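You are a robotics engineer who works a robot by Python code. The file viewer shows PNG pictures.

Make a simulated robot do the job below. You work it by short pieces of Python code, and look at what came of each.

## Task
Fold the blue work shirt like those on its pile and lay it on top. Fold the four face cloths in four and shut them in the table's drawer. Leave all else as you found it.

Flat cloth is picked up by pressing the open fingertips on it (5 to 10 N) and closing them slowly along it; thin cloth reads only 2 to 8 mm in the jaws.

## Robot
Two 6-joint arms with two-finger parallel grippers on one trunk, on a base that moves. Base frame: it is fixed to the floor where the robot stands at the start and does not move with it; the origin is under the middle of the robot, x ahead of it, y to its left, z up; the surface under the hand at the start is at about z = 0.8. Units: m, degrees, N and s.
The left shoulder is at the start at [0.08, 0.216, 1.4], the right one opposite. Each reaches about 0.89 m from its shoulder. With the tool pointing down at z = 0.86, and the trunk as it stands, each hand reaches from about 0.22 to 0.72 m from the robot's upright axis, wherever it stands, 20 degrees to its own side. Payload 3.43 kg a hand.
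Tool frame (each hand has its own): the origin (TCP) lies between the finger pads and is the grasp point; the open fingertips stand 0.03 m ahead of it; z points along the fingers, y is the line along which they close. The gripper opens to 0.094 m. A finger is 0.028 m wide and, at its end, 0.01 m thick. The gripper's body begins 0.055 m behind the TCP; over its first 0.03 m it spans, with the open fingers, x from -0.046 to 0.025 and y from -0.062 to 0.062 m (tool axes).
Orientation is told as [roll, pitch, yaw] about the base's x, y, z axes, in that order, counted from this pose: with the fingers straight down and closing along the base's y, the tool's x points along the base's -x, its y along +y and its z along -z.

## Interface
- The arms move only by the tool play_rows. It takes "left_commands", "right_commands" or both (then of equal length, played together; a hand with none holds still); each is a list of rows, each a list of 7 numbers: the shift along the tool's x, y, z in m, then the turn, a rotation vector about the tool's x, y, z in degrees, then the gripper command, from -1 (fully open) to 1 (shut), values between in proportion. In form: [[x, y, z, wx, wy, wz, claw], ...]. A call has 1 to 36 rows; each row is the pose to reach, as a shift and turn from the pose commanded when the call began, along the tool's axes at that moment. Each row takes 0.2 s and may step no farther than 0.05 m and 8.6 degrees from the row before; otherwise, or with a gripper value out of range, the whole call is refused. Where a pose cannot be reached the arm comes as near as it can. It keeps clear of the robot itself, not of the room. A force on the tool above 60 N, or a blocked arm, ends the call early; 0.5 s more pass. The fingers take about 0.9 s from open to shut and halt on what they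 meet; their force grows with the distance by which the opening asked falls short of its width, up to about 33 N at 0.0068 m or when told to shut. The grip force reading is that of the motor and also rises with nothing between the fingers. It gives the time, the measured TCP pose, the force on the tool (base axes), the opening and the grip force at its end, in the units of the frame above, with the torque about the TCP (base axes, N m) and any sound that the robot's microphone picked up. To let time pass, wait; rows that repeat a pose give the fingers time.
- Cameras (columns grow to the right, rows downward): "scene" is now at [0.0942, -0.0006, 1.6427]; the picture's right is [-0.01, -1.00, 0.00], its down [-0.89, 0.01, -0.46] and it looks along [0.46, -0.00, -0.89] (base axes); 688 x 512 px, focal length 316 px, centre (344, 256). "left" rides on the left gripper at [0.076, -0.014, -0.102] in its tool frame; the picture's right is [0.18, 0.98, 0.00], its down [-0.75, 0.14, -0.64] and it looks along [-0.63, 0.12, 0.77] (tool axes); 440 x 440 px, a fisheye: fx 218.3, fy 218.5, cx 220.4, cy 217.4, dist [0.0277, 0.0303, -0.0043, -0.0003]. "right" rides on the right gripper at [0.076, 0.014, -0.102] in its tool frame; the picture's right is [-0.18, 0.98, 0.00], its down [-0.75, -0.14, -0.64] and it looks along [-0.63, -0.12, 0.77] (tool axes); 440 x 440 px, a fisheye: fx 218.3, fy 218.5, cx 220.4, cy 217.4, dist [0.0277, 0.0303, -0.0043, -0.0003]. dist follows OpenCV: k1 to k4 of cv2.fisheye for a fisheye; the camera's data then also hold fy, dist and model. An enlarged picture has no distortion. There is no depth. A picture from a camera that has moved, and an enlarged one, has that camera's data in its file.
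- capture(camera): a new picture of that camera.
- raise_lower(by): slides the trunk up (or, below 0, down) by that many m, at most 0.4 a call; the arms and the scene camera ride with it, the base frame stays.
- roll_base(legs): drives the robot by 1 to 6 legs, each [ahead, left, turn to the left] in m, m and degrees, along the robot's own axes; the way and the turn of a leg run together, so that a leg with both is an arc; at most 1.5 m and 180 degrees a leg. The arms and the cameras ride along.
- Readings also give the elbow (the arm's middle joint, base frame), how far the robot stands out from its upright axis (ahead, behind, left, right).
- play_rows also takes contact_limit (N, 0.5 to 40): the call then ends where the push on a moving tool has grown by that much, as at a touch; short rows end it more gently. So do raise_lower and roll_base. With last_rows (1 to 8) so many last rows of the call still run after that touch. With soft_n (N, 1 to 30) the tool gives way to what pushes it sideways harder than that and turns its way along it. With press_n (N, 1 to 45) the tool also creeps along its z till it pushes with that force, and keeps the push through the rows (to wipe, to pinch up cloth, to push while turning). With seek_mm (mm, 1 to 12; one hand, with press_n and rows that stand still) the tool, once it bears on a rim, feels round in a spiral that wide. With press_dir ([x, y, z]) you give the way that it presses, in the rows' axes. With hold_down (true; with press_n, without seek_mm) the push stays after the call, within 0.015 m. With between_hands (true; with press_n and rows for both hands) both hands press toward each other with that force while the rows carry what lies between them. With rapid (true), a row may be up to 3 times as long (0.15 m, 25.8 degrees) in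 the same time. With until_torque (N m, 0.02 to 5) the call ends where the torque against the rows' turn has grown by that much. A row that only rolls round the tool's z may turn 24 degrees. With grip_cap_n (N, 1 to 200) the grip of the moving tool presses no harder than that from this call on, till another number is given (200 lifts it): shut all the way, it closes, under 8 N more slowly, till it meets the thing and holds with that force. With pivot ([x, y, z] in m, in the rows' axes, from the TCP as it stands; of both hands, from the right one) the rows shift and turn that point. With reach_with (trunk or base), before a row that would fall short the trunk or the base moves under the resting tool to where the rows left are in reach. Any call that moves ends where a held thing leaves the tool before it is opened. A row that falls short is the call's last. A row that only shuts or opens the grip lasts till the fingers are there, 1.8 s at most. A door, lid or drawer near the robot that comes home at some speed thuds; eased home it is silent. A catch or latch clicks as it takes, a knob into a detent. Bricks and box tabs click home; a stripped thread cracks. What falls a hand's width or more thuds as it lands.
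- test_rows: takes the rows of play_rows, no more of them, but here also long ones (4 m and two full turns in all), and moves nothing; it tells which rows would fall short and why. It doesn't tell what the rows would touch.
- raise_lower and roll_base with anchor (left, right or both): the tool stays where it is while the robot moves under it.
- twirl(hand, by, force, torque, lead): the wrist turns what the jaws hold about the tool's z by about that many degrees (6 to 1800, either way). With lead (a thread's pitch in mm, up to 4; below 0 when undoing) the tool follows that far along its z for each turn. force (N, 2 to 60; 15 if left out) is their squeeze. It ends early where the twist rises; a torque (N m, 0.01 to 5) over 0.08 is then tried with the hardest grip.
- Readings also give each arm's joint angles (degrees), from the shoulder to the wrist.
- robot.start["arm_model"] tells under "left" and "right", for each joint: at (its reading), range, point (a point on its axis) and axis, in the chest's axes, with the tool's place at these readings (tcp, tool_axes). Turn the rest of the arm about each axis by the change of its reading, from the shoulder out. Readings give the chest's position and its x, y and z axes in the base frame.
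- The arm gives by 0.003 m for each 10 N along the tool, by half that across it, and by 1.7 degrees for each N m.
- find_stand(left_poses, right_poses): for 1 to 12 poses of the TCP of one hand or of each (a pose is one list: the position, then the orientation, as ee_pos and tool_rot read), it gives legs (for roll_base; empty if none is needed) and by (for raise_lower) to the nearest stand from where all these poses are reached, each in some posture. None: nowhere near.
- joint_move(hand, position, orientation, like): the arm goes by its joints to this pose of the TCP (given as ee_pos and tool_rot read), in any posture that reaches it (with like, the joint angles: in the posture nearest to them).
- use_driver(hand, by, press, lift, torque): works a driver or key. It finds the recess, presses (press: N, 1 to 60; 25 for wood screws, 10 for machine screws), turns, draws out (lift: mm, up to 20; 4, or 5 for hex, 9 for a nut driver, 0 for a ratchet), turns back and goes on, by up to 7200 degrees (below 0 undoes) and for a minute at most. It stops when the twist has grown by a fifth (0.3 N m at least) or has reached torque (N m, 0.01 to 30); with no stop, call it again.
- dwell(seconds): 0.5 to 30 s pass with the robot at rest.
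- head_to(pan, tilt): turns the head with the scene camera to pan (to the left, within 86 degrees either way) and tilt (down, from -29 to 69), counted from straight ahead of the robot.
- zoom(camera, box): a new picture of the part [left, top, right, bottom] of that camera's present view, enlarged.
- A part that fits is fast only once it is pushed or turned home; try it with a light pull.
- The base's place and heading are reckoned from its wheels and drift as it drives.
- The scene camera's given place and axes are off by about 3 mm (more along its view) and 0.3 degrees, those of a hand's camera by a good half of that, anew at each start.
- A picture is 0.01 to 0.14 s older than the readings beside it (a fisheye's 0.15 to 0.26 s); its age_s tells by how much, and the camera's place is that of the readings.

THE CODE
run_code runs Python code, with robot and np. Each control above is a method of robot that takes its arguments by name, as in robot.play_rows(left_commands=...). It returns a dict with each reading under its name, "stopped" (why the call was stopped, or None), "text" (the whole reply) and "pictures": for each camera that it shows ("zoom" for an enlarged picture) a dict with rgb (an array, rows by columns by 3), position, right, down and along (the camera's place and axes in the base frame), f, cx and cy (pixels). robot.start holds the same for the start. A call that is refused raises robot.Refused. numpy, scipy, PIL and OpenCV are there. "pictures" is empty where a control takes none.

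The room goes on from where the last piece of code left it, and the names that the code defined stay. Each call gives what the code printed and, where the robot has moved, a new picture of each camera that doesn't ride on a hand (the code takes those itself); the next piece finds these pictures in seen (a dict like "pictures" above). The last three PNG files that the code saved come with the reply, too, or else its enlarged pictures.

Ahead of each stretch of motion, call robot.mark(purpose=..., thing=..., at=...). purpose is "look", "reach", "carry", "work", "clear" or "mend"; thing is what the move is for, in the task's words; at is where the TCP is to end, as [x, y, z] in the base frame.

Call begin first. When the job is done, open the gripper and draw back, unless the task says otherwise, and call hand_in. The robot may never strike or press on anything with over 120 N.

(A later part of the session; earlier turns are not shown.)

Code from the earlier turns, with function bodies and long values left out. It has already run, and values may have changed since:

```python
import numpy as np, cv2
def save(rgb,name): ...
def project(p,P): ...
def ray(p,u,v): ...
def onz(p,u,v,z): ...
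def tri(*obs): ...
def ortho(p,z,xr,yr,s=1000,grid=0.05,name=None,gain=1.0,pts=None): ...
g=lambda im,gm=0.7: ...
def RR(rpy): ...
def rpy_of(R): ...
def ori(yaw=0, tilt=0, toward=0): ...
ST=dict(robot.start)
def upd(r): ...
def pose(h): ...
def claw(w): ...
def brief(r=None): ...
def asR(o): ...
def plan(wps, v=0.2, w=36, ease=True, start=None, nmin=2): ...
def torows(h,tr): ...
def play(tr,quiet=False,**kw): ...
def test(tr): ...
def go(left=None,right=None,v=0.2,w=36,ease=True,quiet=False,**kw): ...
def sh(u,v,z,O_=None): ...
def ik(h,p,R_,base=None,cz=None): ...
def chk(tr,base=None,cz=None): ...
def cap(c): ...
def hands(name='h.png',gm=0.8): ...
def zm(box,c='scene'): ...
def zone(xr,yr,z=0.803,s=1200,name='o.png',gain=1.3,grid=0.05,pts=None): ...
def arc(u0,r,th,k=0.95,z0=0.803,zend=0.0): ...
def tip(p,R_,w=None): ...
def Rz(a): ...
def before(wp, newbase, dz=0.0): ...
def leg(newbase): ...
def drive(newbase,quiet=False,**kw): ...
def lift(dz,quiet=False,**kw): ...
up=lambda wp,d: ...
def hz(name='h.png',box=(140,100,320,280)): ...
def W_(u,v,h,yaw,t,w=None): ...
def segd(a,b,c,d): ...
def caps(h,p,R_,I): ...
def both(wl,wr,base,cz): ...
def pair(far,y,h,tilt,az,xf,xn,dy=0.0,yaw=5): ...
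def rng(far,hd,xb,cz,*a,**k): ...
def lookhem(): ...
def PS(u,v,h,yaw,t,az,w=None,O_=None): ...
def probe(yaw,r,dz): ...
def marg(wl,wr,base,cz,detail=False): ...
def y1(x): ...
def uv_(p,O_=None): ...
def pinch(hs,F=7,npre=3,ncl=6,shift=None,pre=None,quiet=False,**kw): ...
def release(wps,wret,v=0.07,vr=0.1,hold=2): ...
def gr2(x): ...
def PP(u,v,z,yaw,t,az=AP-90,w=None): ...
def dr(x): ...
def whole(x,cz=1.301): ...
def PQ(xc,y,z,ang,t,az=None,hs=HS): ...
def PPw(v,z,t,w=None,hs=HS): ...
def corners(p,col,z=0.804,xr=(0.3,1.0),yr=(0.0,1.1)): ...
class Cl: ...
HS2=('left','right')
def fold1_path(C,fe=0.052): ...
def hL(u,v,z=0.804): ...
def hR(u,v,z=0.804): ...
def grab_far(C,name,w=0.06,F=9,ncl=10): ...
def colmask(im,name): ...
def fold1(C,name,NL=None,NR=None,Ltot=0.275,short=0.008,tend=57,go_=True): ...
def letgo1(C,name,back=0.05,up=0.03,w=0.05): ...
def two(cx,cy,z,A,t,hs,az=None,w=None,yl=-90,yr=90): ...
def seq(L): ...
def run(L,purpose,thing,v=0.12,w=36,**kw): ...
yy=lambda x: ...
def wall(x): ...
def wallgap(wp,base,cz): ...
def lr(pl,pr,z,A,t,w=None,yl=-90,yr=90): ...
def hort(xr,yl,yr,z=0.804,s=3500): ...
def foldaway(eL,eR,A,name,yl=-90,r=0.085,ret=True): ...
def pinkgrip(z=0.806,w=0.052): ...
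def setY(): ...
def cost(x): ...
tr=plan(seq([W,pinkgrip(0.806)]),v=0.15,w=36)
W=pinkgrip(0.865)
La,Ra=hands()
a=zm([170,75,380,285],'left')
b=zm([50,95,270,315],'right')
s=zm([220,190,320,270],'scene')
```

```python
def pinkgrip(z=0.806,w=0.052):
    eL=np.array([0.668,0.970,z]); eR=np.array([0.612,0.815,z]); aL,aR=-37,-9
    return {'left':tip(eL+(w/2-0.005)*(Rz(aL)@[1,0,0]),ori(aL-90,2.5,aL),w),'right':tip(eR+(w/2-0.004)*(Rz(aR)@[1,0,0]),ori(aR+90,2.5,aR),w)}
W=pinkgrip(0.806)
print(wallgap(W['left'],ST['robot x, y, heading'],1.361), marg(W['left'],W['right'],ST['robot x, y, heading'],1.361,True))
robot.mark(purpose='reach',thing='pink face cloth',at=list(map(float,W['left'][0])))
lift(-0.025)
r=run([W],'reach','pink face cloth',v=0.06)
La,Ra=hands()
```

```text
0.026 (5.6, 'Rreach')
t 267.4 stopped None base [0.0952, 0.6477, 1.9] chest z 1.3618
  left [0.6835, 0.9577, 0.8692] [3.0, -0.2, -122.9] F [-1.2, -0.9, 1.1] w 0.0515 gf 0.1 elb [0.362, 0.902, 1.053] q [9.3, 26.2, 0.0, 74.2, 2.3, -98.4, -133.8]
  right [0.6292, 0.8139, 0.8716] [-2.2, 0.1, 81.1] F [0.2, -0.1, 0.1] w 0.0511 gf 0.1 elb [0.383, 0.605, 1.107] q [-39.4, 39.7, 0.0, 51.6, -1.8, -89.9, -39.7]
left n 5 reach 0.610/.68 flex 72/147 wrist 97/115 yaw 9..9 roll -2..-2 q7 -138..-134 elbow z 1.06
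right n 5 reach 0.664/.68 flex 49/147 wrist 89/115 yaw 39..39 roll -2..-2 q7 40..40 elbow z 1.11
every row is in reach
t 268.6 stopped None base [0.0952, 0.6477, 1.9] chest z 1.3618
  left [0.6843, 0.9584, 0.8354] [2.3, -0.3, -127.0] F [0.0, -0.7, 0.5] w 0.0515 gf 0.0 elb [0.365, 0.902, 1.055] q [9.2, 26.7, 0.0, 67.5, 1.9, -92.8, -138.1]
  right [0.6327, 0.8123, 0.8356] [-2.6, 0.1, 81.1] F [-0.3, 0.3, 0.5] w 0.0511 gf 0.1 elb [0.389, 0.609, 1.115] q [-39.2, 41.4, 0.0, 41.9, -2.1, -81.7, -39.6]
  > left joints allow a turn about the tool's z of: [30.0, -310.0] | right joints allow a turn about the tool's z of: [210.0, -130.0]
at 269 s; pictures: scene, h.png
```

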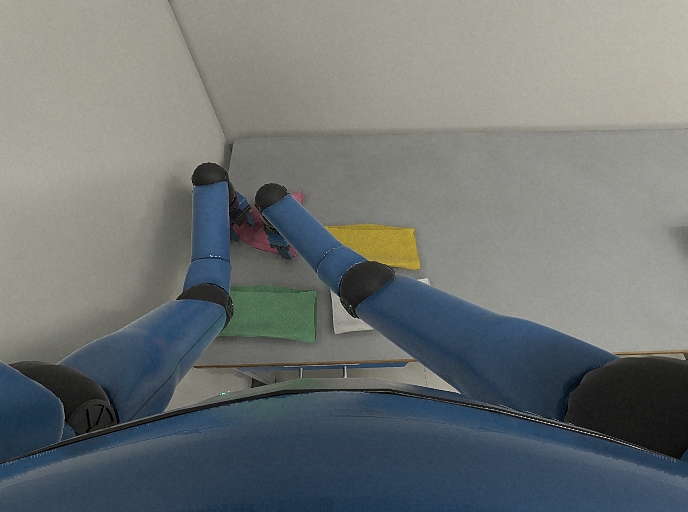

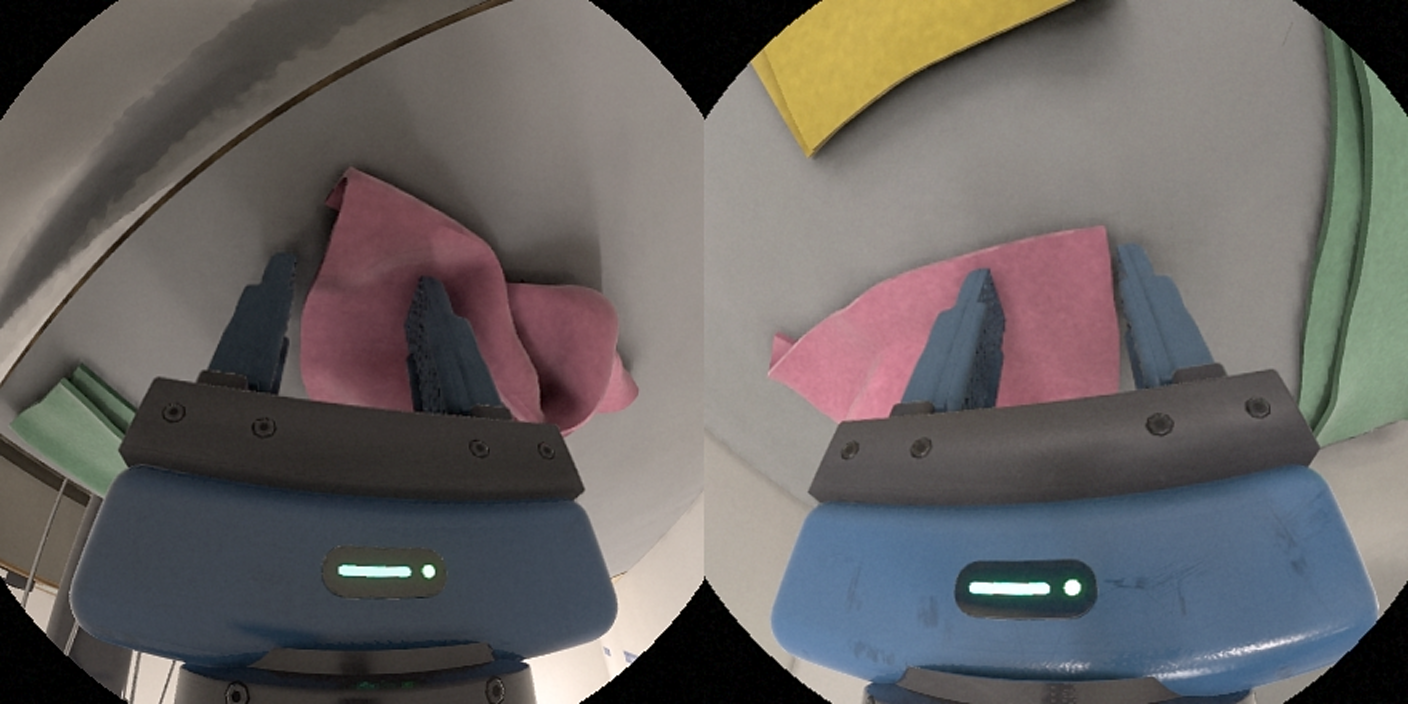

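```python
a=zm([165,85,345,265],'left')
save(cv2.resize(g(a['rgb'],0.65),None,fx=2,fy=2,interpolation=cv2.INTER_CUBIC),'za.png')
ortho(a,0.806,(0.62,0.78),(0.89,1.03),s=5000,gain=1.6,grid=0.02,name='a.png');
```

```text
at 269 s; pictures: za.png, a.png
```

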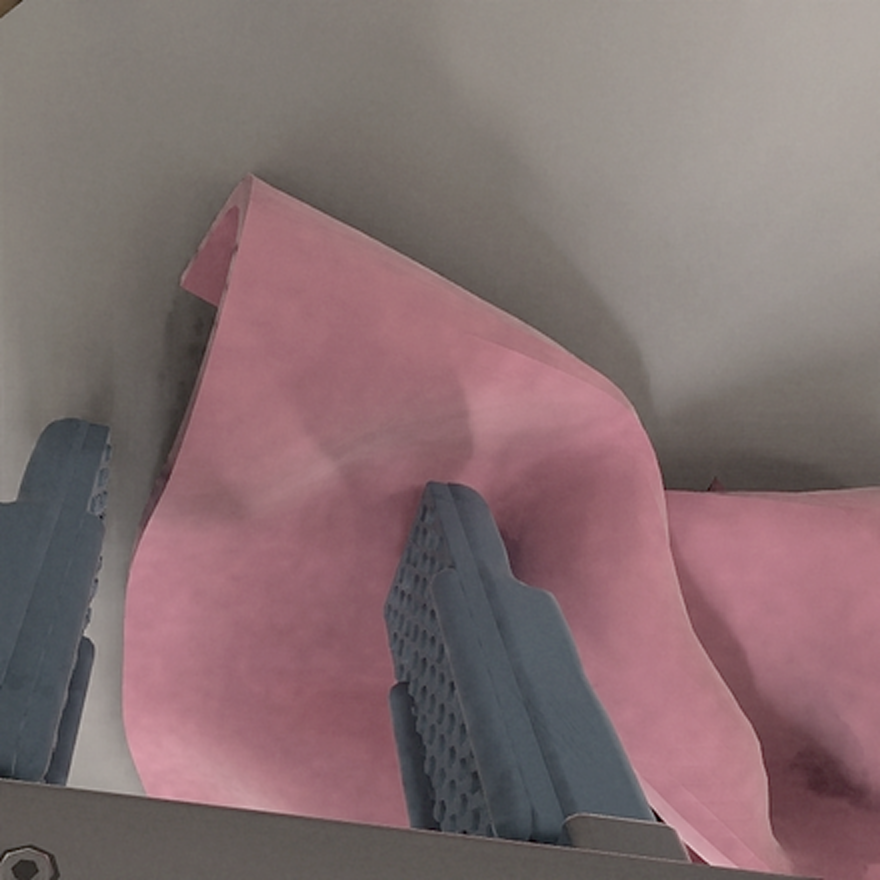

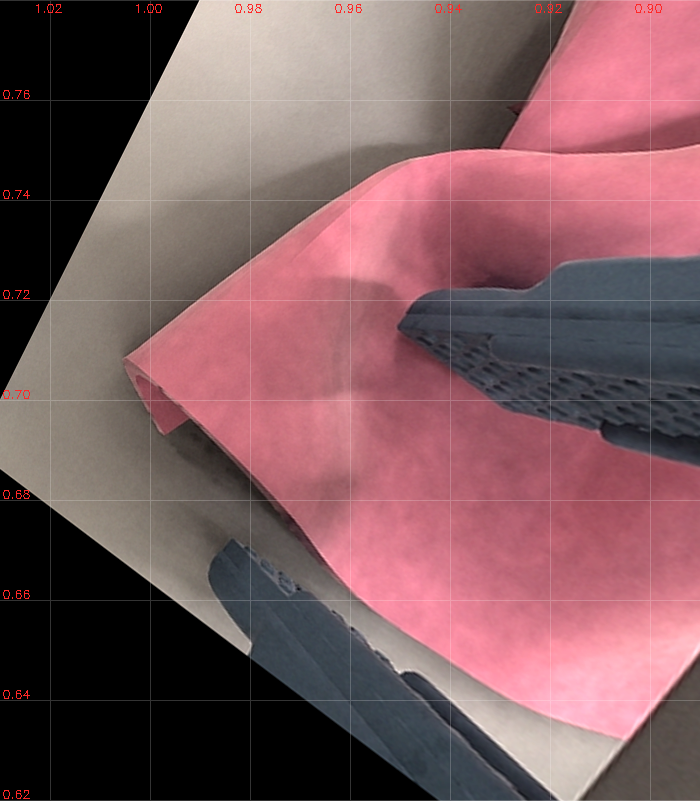

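```python
robot.mark(purpose='work',thing='pink face cloth: pinch the near edge',at=list(map(float,pose('left')[0])))
r=pinch(HS2,F=9,npre=4,ncl=9)
La,Ra=hands()
```

```text
t 276.2 stopped None base [0.0951, 0.6477, 1.9] chest z 1.3618
  left [0.6839, 0.9577, 0.8329] [2.8, 0.4, -127.0] F [-1.3, 0.3, 9.4] w 0.0047 gf 33.3 elb [0.364, 0.902, 1.054] q [9.1, 26.5, 0.0, 67.0, 1.9, -91.4, -138.1]
  right [0.6331, 0.8126, 0.8332] [-3.5, -0.5, 81.1] F [1.3, -1.3, 8.3] w 0.009 gf 17.9 elb [0.389, 0.609, 1.115] q [-39.2, 41.5, 0.0, 41.0, -2.3, -80.0, -39.5]
  > left joints allow a turn about the tool's z of: [30.0, -310.0] | right joints allow a turn about the tool's z of: [210.0, -130.0]
at 276 s; pictures: scene, h.png
```

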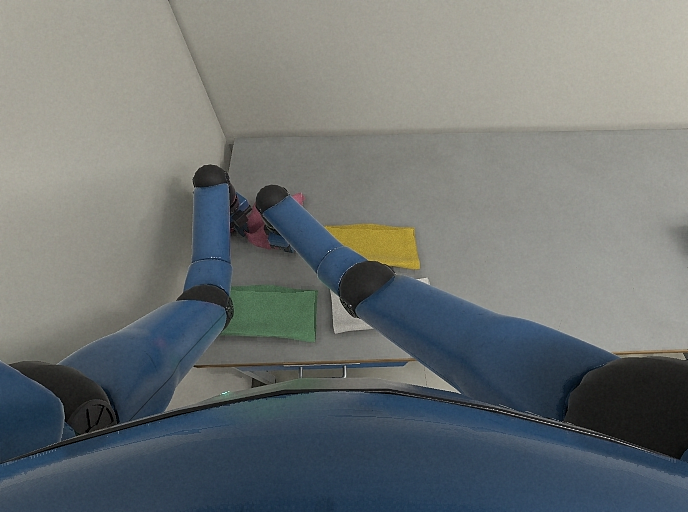

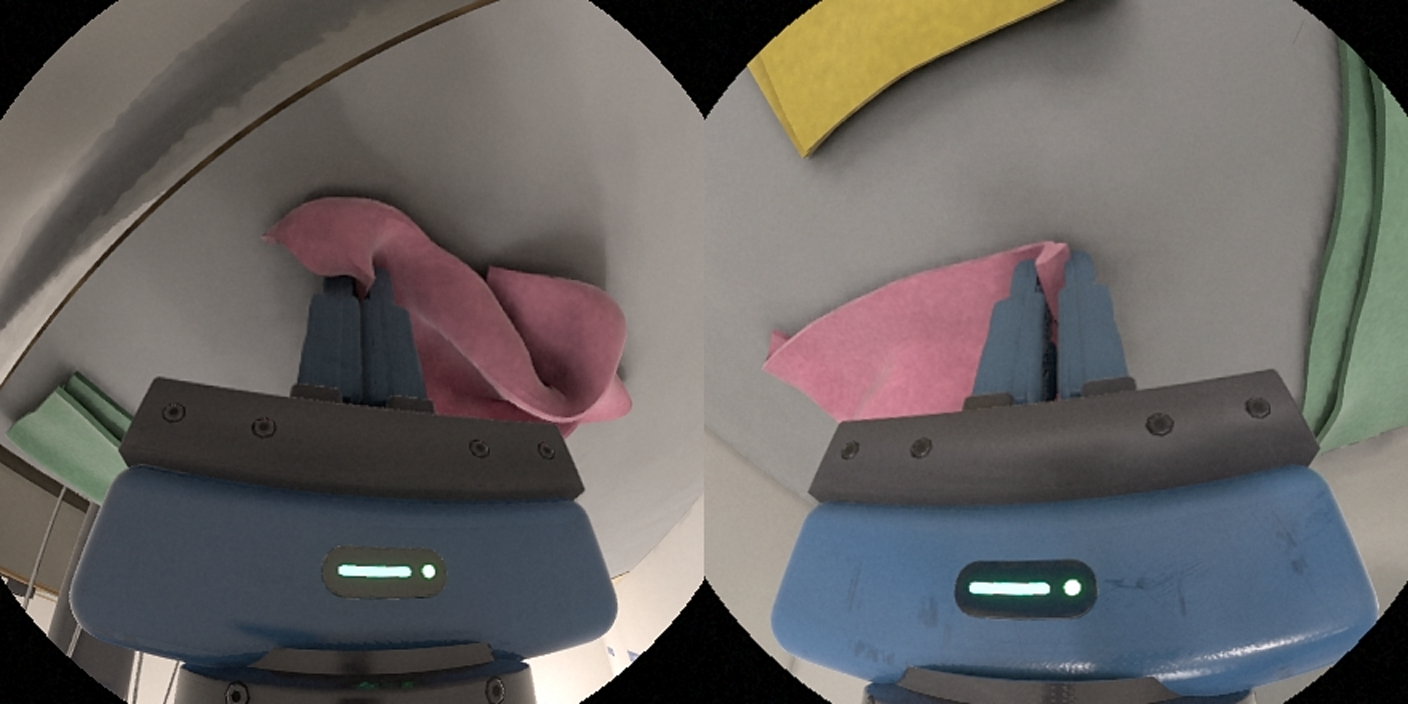

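```python
def LR(pl,pr,z,aL,aR,t,w=None): return {'left':tip([*pl,z],ori(aL-90,t,aL),w),'right':tip([*pr,z],ori(aR+90,t,aR),w)}
robot.mark(purpose='carry',thing='pink face cloth: lift to let it hang open',at=[0.66,0.925,1.1])
L=[LR((0.688,0.955),(0.640,0.806),0.87,-30,-9,5),LR((0.69,0.945),(0.655,0.787),0.96,-15,-6,14),LR((0.68,0.925),(0.672,0.760),1.045,0,0,26)]
tr=plan(seq(L),v=0.13); chk(tr); r=test(tr)
print([wallgap(w,ST['robot x, y, heading'],1.362) for w in tr['left'][::3]])
```

```text
left n 12 reach 0.607/.68 flex 116/147 wrist 113/115 yaw 6..10 roll -7..-2 q7 -137..-96 elbow z 1.04
right n 12 reach 0.661/.68 flex 95/147 wrist 108/115 yaw 38..39 roll -17..-2 q7 40..58 elbow z 1.08
every row is in reach
[np.float64(0.026), np.float64(0.02), np.float64(0.019), np.float64(0.036)]
at 276 s; pictures: scene
```

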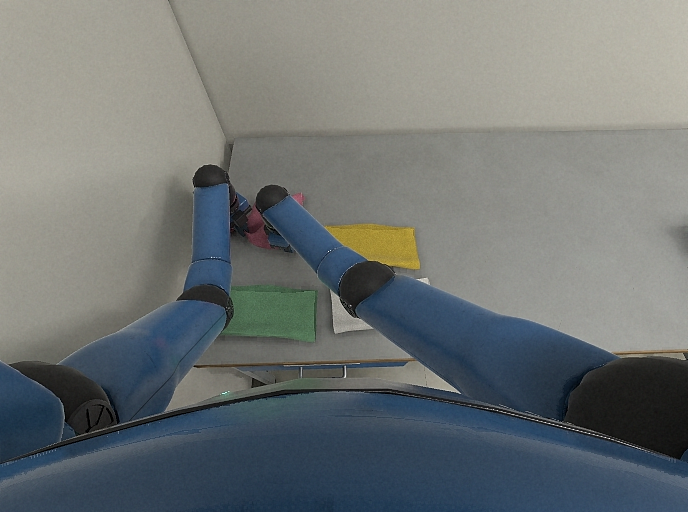

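```python
L=[LR((0.688,0.949),(0.640,0.801),0.87,-31,-9,5),LR((0.69,0.934),(0.657,0.777),0.96,-16,-6,14),LR((0.68,0.915),(0.674,0.751),1.04,0,0,26)]
r=run(L,'carry','pink face cloth: lift to let it hang open',v=0.13)
lift(0.03)
La,Ra=hands()
s=zm([170,120,370,290],'scene'); save(g(s['rgb'],0.8),'zs.png')
```

```text
left n 12 reach 0.607/.68 flex 116/147 wrist 112/115 yaw 5..9 roll -7..-2 q7 -137..-95 elbow z 1.04
right n 12 reach 0.661/.68 flex 95/147 wrist 108/115 yaw 37..39 roll -17..-2 q7 40..59 elbow z 1.08
every row is in reach
t 279.1 stopped None base [0.0951, 0.6477, 1.9] chest z 1.3618
  left [0.6699, 0.9151, 1.0617] [25.1, 0.2, -90.2] F [-0.6, -0.9, -1.0] w 0.0039 gf 32.9 elb [0.341, 0.885, 1.04] q [5.1, 22.0, 0.0, 115.3, 3.1, -112.2, -95.5]
  right [0.6641, 0.7511, 1.0614] [-25.0, 0.1, 89.9] F [-0.1, 1.4, -1.1] w 0.0047 gf 32.8 elb [0.366, 0.579, 1.08] q [-37.3, 33.4, 0.0, 94.9, -16.5, -107.8, -58.5]
  > left joints allow a turn about the tool's z of: [70.0, -260.0] | right joints allow a turn about the tool's z of: [230.0, -110.0]
t 280.1 stopped None base [0.0951, 0.6476, 1.9] chest z 1.3908
  left [0.6697, 0.9157, 1.091] [25.1, 0.2, -90.2] F [0.4, -0.5, -1.2] w 0.0039 gf 32.9 elb [0.342, 0.885, 1.069] q [5.1, 22.0, 0.0, 115.3, 3.2, -112.4, -95.6]
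  right [0.6642, 0.7513, 1.0903] [-25.0, 0.1, 89.9] F [-0.4, -0.3, -1.8] w 0.0047 gf 32.9 elb [0.366, 0.579, 1.109] q [-37.3, 33.4, 0.0, 94.9, -16.5, -107.8, -58.4]
at 281 s; pictures: scene, h.png, zs.png
```

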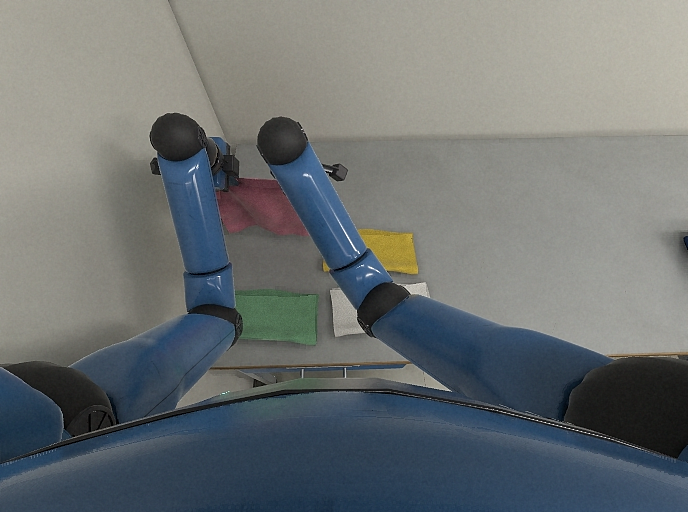

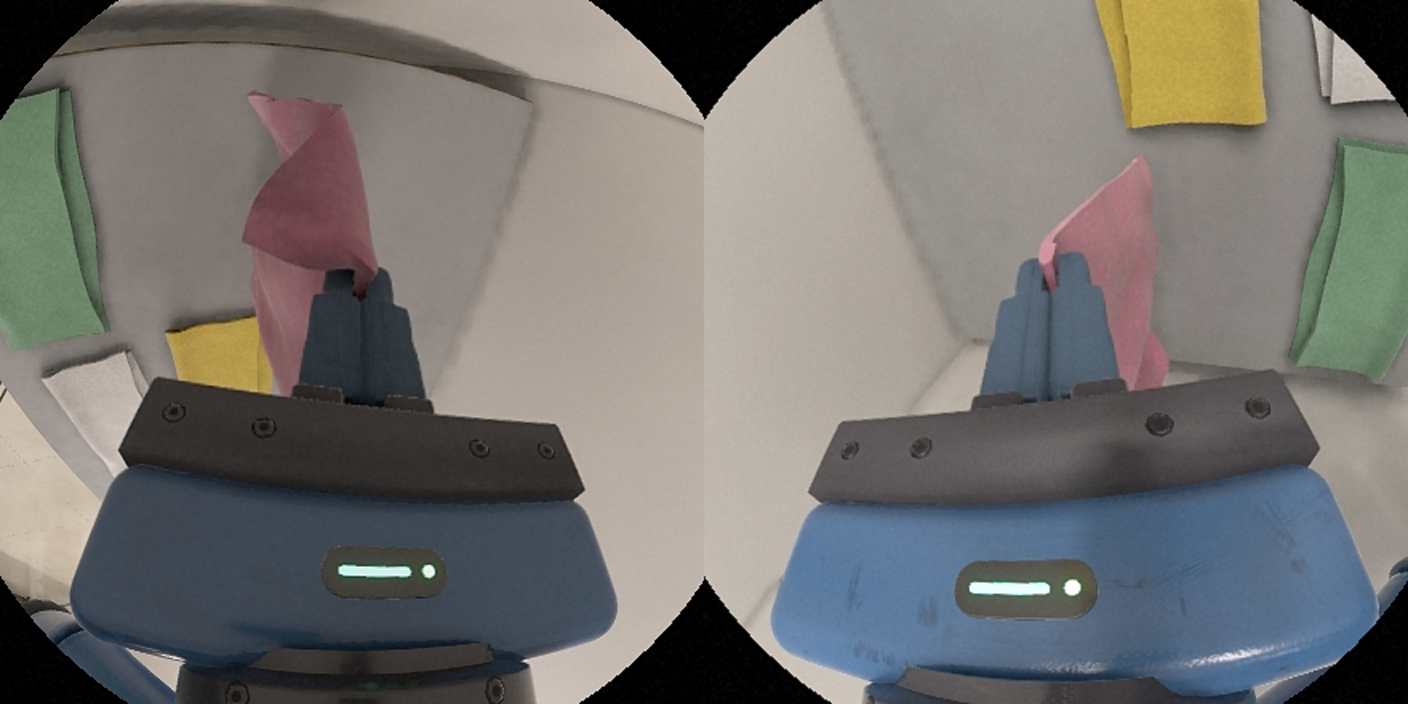

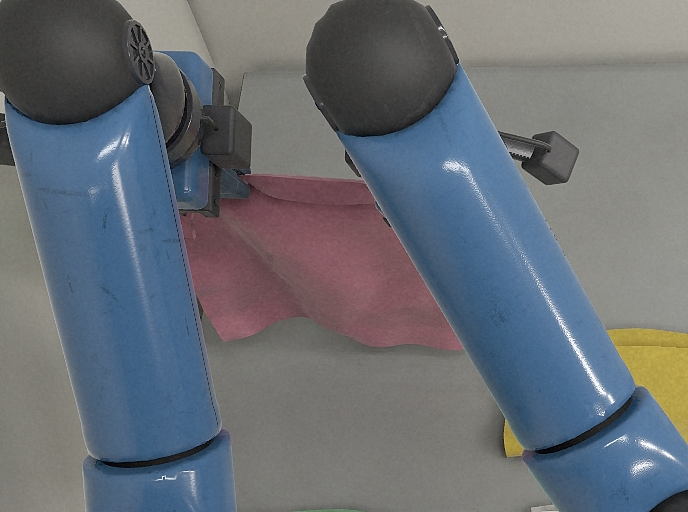

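```python
print(ST['trunk travel left (down, up)'])
try:
    print(tri([(s,222,341),(La,250/1.6,93/1.6)]))
except Exception as e: print(e)
```

```text
[-0.723, 0.117]
not enough values to unpack (expected 3, got 2)
at 281 s; pictures: none, as the robot has not moved
```

```python
print(tri((s,222,341),(La,250/1.6,93/1.6)))
print(tri((s,464,349),(Ra,(1141-704)/1.6,156/1.6)))
nb=[0.05,0.22,0.0]
yl,yr=0.3025,0.1375
T=[lr((x,yl),(x,yr),z,0,t) for x,z,t in [(0.588,1.036,24),(0.548,1.024,24),(0.49,0.998,24),(0.42,0.955,24),(0.34,0.888,20)]]
for w in T: print(marg(w['left'],w['right'],nb,1.39,True))
for d,z,t in [(-0.095,0.882,6),(-0.048,0.865,-5),(0,0.834,-18)]:
    w=lr((0.48+d,yl),(0.48+d,yr),z,0,t); print(marg(w['left'],w['right'],nb,1.39,True))
```

```text
(array([0.66791201, 0.9889047 , 0.85538976]), [array([ 2.7, -2.4]), array([-1.7, -1.8])])
(array([0.70609741, 0.75955248, 0.77830793]), [array([9.3, 2.2]), array([-0.4,  5.4])])
(2.4, 'Lwrist')
(2.0, 'Lwrist')
(4.5, 'Lwrist')
(9.3, 'Rflex')
(10.3, 'Lin')
(7.2, 'Lwrist')
(0.3, 'Lwrist')
(-1.0, 'Lwrist')
at 281 s; pictures: none, as the robot has not moved
```

```python
robot.mark(purpose='carry',thing='pink face cloth to the free spot on the table',at=[0.59,0.30,1.06])
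drive([0.04,0.22,0.0])
q=zone((0.30,0.90),(0.0,0.75),s=1100)
```

```text
t 284.4 stopped None base [0.0434, 0.2246, -0.2] chest z 1.3908
  left [0.6213, 0.4717, 1.0915] [25.2, 0.1, -92.1] F [-0.6, -0.8, -0.7] w 0.0039 gf 32.9 elb [0.292, 0.454, 1.069] q [5.1, 21.9, 0.0, 115.4, 3.2, -112.2, -95.2]
  right [0.6094, 0.3074, 1.0908] [-25.0, 0.0, 87.8] F [1.2, 2.7, -0.7] w 0.0047 gf 33.2 elb [0.306, 0.147, 1.109] q [-37.3, 33.4, 0.0, 94.9, -16.4, -107.8, -58.5]
at 284 s; pictures: scene, o.png
```

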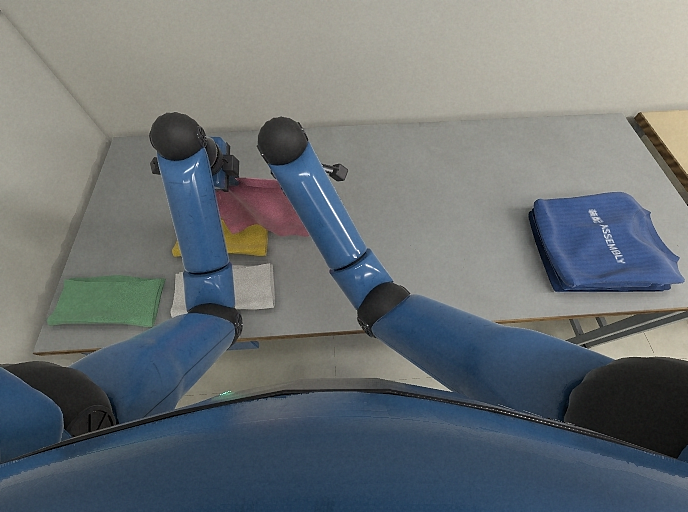

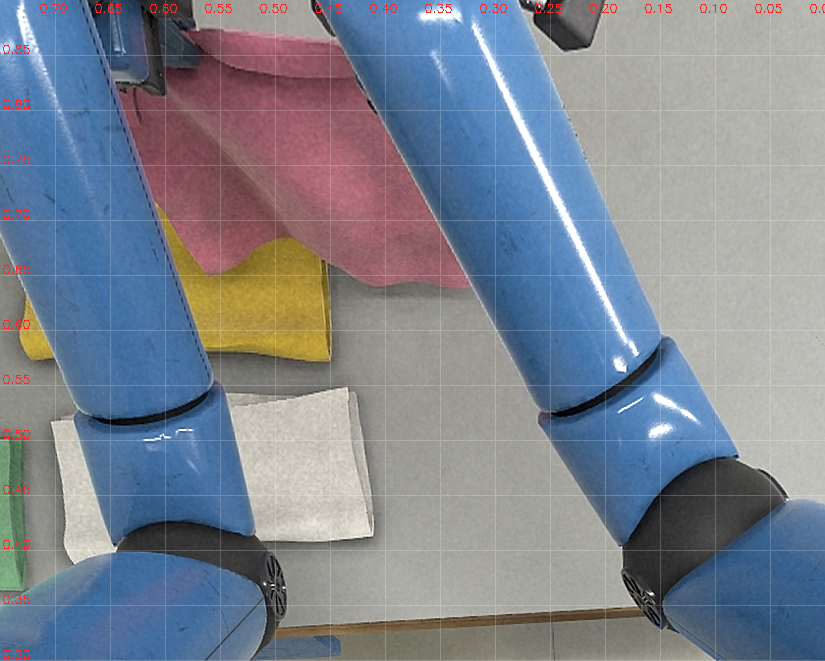

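```python
yl,yr=0.305,0.1405
T=[lr((x,yl+dy),(x,yr+dy),z,0,t) for x,dy,z,t in [(0.615,0.02,1.058,25),(0.588,0,1.036,24),(0.548,0,1.024,24),(0.49,0,0.998,24),(0.42,0,0.955,24),(0.34,0,0.888,20)]]
r=run(T,'work','pink face cloth: lay its lower half flat',v=[0.15,0.08,0.1,0.11,0.11,0.11])
La,Ra=hands()
q=zone((0.25,0.70),(0.0,0.50),s=1600)
```

```text
left n 23 reach 0.426/.68 flex 136/147 wrist 112/115 yaw -45..4 roll -2..14 q7 -94..-48 elbow z 1.03
right n 23 reach 0.508/.68 flex 136/147 wrist 112/115 yaw 20..44 roll -16..-8 q7 49..75 elbow z 1.03
every row is in reach
t 292.2 stopped None base [0.0434, 0.2248, -0.2] chest z 1.3908
  left [0.3292, 0.3056, 0.9155] [20.3, 0.0, -90.2] F [-0.9, -1.2, 0.8] w 0.0039 gf 32.5 elb [0.035, 0.527, 1.048] q [-44.6, -25.7, 0.0, 133.1, -14.1, -92.6, -47.9]
  right [0.3294, 0.1415, 0.916] [-20.0, 0.0, 90.1] F [-0.5, 1.8, 0.2] w 0.0047 gf 33.1 elb [0.034, -0.077, 1.048] q [-44.2, -25.6, 0.0, 133.2, -13.7, -92.9, -48.5]
  > left joints allow a turn about the tool's z of: [120.0, -220.0] | right joints allow a turn about the tool's z of: [220.0, -120.0]
at 292 s; pictures: scene, h.png, o.png
```

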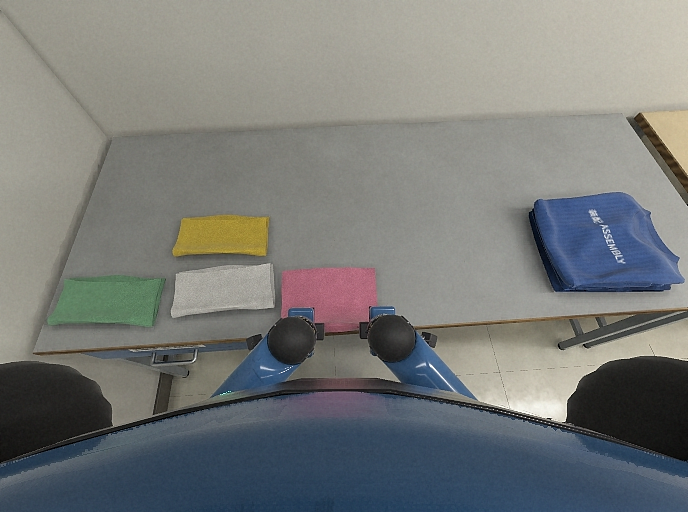

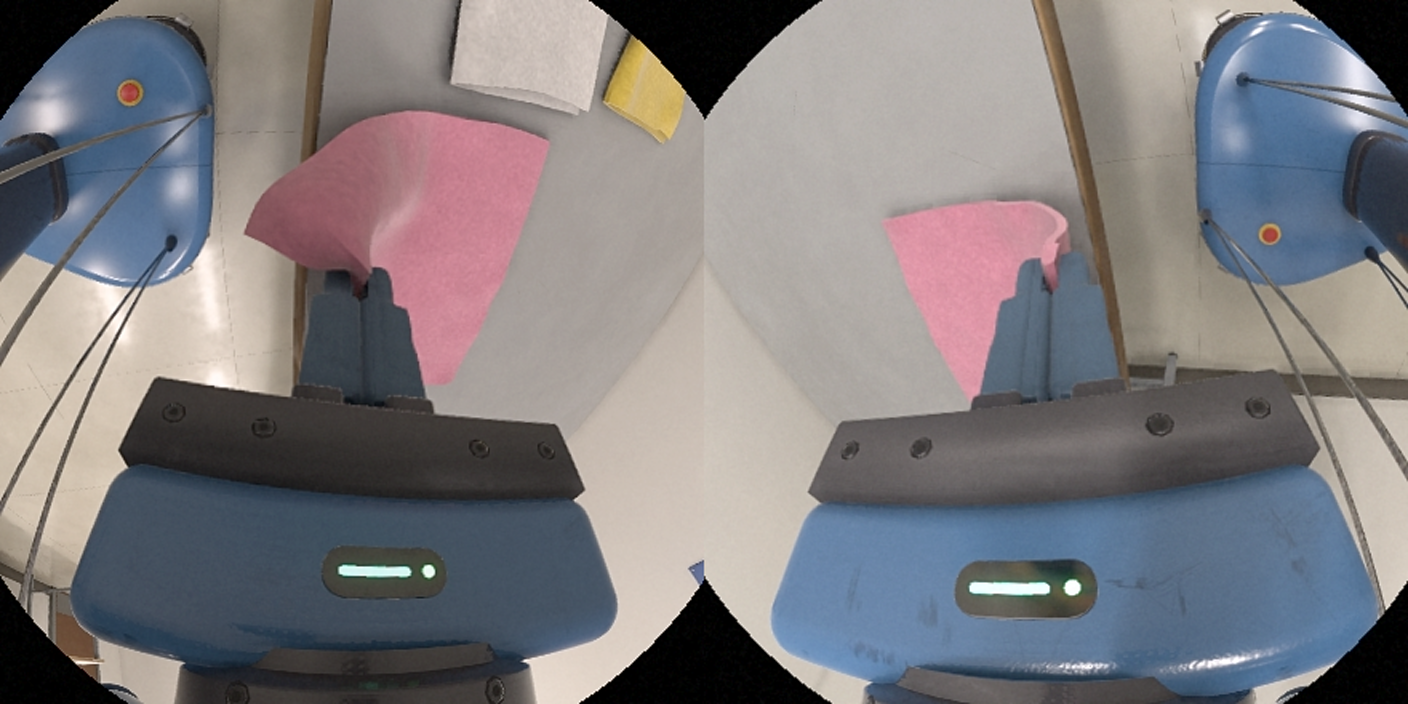

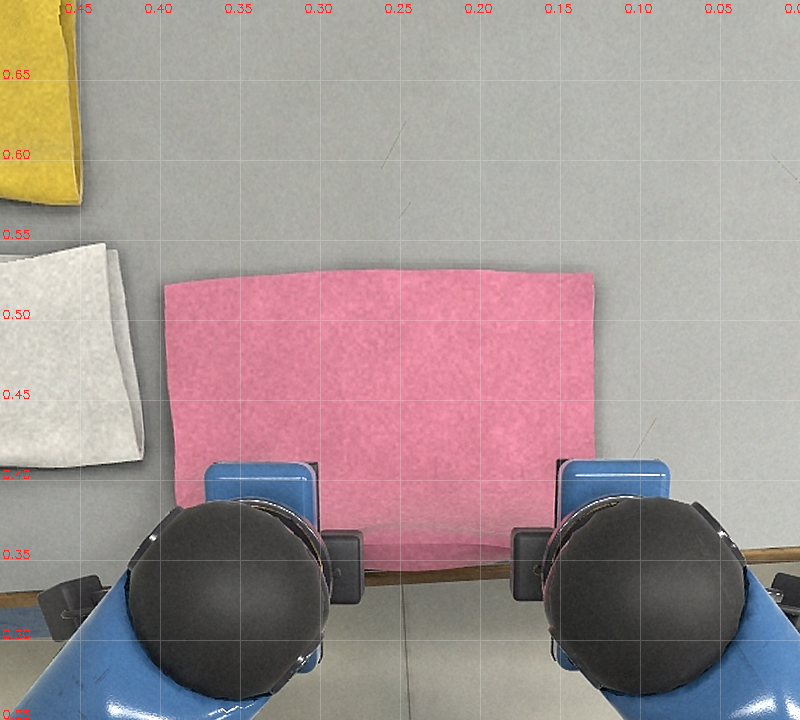

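```python
print(hL(549,141),hR(884-704,218))
r=foldaway((0.471,0.312),(0.474,0.1475),0,'pink face cloth')
La,Ra=hands()
q=zone((0.25,0.70),(0.0,0.50),s=1600)
```

```text
[0.52023503 0.39279674 0.804     ] [0.15346124 0.26937843 0.804     ]
left n 22 reach 0.561/.68 flex 133/147 wrist 117/115 yaw -43..-16 roll -6..13 q7 -73..-50 elbow z 1.03
right n 22 reach 0.567/.68 flex 133/147 wrist 116/115 yaw 17..42 roll -12..6 q7 50..72 elbow z 1.03
left hand would fall short: row 9, 10, 12, 13, 14, 15, 16 (row 9: joint 5 at its end (1 is at the shoulder); short by 0.017 m and 4.0 degrees; another posture of the arm reaches the last pose; with reach_with the robot looks for a place from which the rows are in reach)
right hand would fall short: row 13, 14, 15, 16 (row 13: joint 5 at its end (1 is at the shoulder); short by 0.005 m and 0.0 degrees; another posture of the arm reaches the last pose; with reach_with the robot looks for a place from which the rows are in reach)
at 292 s; pictures: scene, h.png, o.png
```

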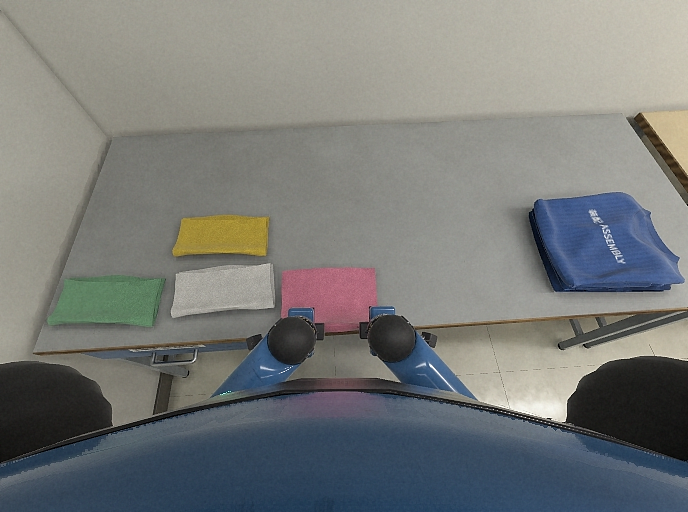

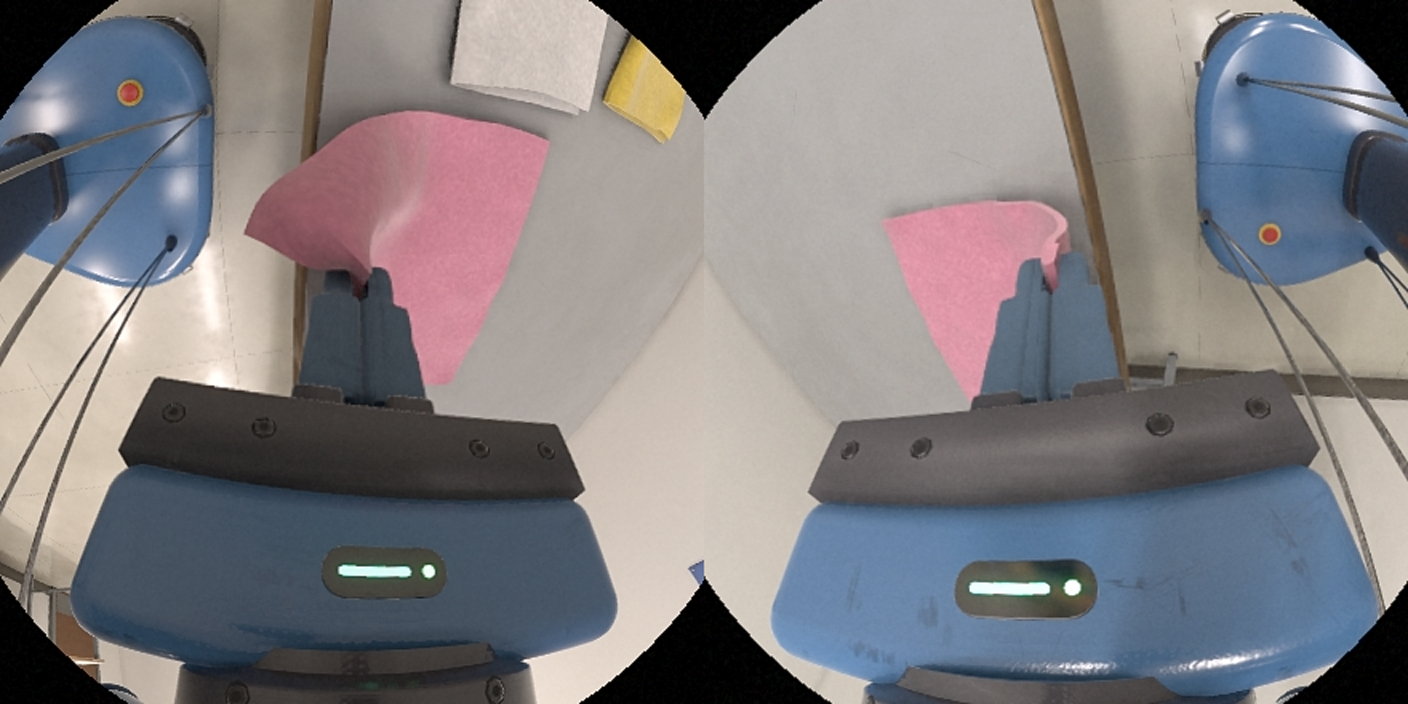

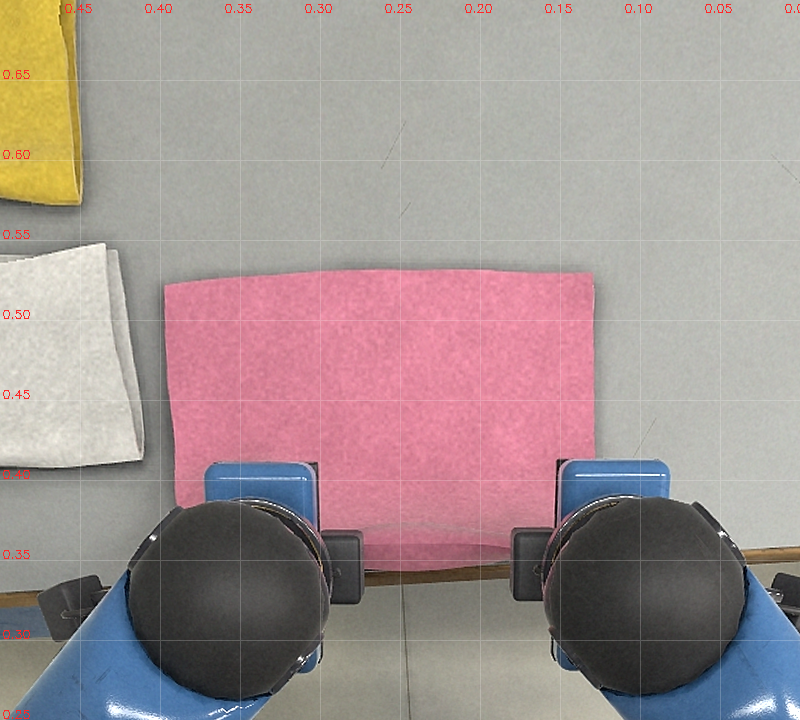

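```python
def foldaway2(eL,eR,A,name,tm=-14.5):
    u2=(Rz(A)@[1,0,0])[:2]; eL=np.array(eL); eR=np.array(eR)
    f=lambda d,z,t,w=None: lr(eL+d*u2,eR+d*u2,z,A,t,w)
    tr=release(seq([f(-0.095,0.882,7),f(-0.048,0.865,-3),f(-0.010,0.838,tm+1.5),f(0,0.834,tm),f(0.003,0.840,tm+0.5,0.05)]),seq([f(0.05,0.848,-10,0.055),f(0.07,0.885,0,0.055)]),v=[0.1,0.1,0.1,0.06,0.06],vr=0.1,hold=1)
    chk(tr); r=test(tr)
    if 'every row' in r['text']:
        robot.mark(purpose='work',thing=name+': fold in half',at=list(map(float,f(0,0.834,tm)['left'][0]))); return play(tr)
r=foldaway2((0.471,0.310),(0.474,0.1455),0,'pink face cloth')
La,Ra=hands()
q=zone((0.25,0.70),(0.0,0.50),s=1600)
```

```text
left n 22 reach 0.553/.68 flex 133/147 wrist 114/115 yaw -43..-16 roll -5..13 q7 -73..-50 elbow z 1.03
right n 22 reach 0.559/.68 flex 133/147 wrist 114/115 yaw 17..42 roll -12..5 q7 50..72 elbow z 1.03
every row is in reach
t 296.9 stopped None base [0.0434, 0.2248, -0.2] chest z 1.3908
  left [0.5421, 0.311, 0.9148] [-0.1, -0.2, -89.8] F [0.5, -0.4, 0.2] w 0.055 gf 0.0 elb [0.244, 0.403, 1.049] q [-16.9, 14.5, 0.0, 94.9, 0.2, -109.4, -72.8]
  right [0.5436, 0.1446, 0.915] [0.1, 0.2, 90.0] F [-1.0, 0.0, -0.1] w 0.0554 gf 0.0 elb [0.247, 0.049, 1.051] q [-18.1, 15.3, 0.0, 93.8, -0.2, -109.3, -72.0]
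  > left joints allow a turn about the tool's z of: [100.0, -240.0] | right joints allow a turn about the tool's z of: [240.0, -100.0]
at 297 s; pictures: scene, h.png, o.png
```

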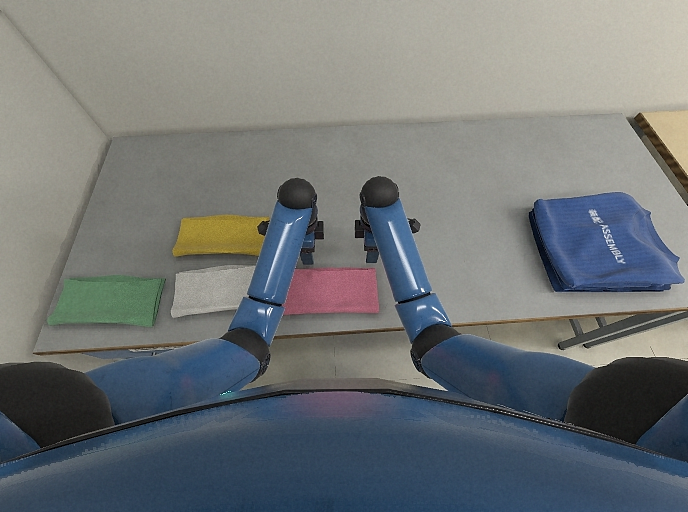

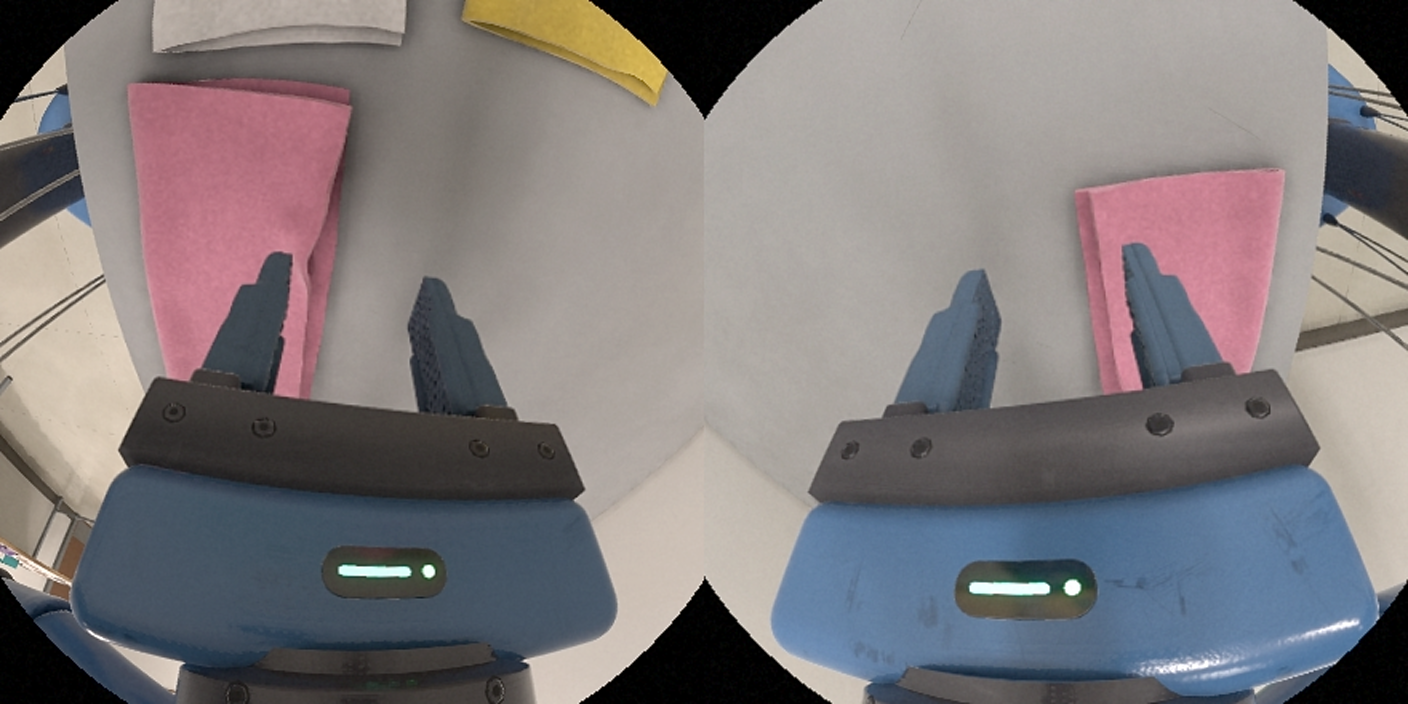

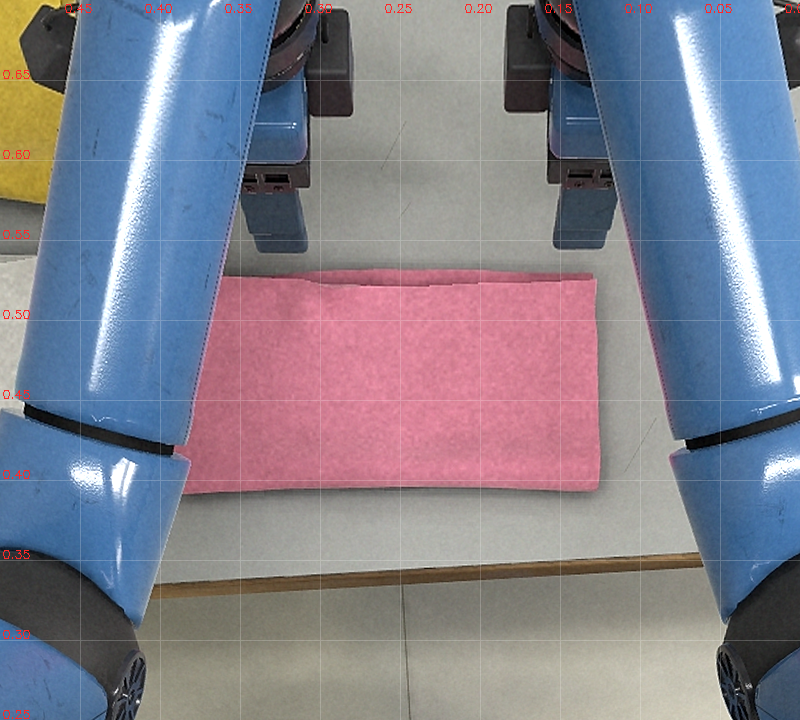

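```python
a=zm([300,150,440,440],'right'); b=zm([0,150,140,440],'left')
print(a['rgb'].shape,b['rgb'].shape)
a1=ortho(Ra,0.0,(-1.2,0.4),(-0.2,1.3),s=500,gain=1.1,grid=0.2,name='a.png')
save(np.hstack([g(a['rgb'],0.8),g(b['rgb'],0.8)]),'za.png')
q=zone((0.30,0.80),(0.38,1.05),s=1400)
```

```text
(440, 440, 3) (440, 440, 3)
at 297 s; pictures: a.png, za.png, o.png
```

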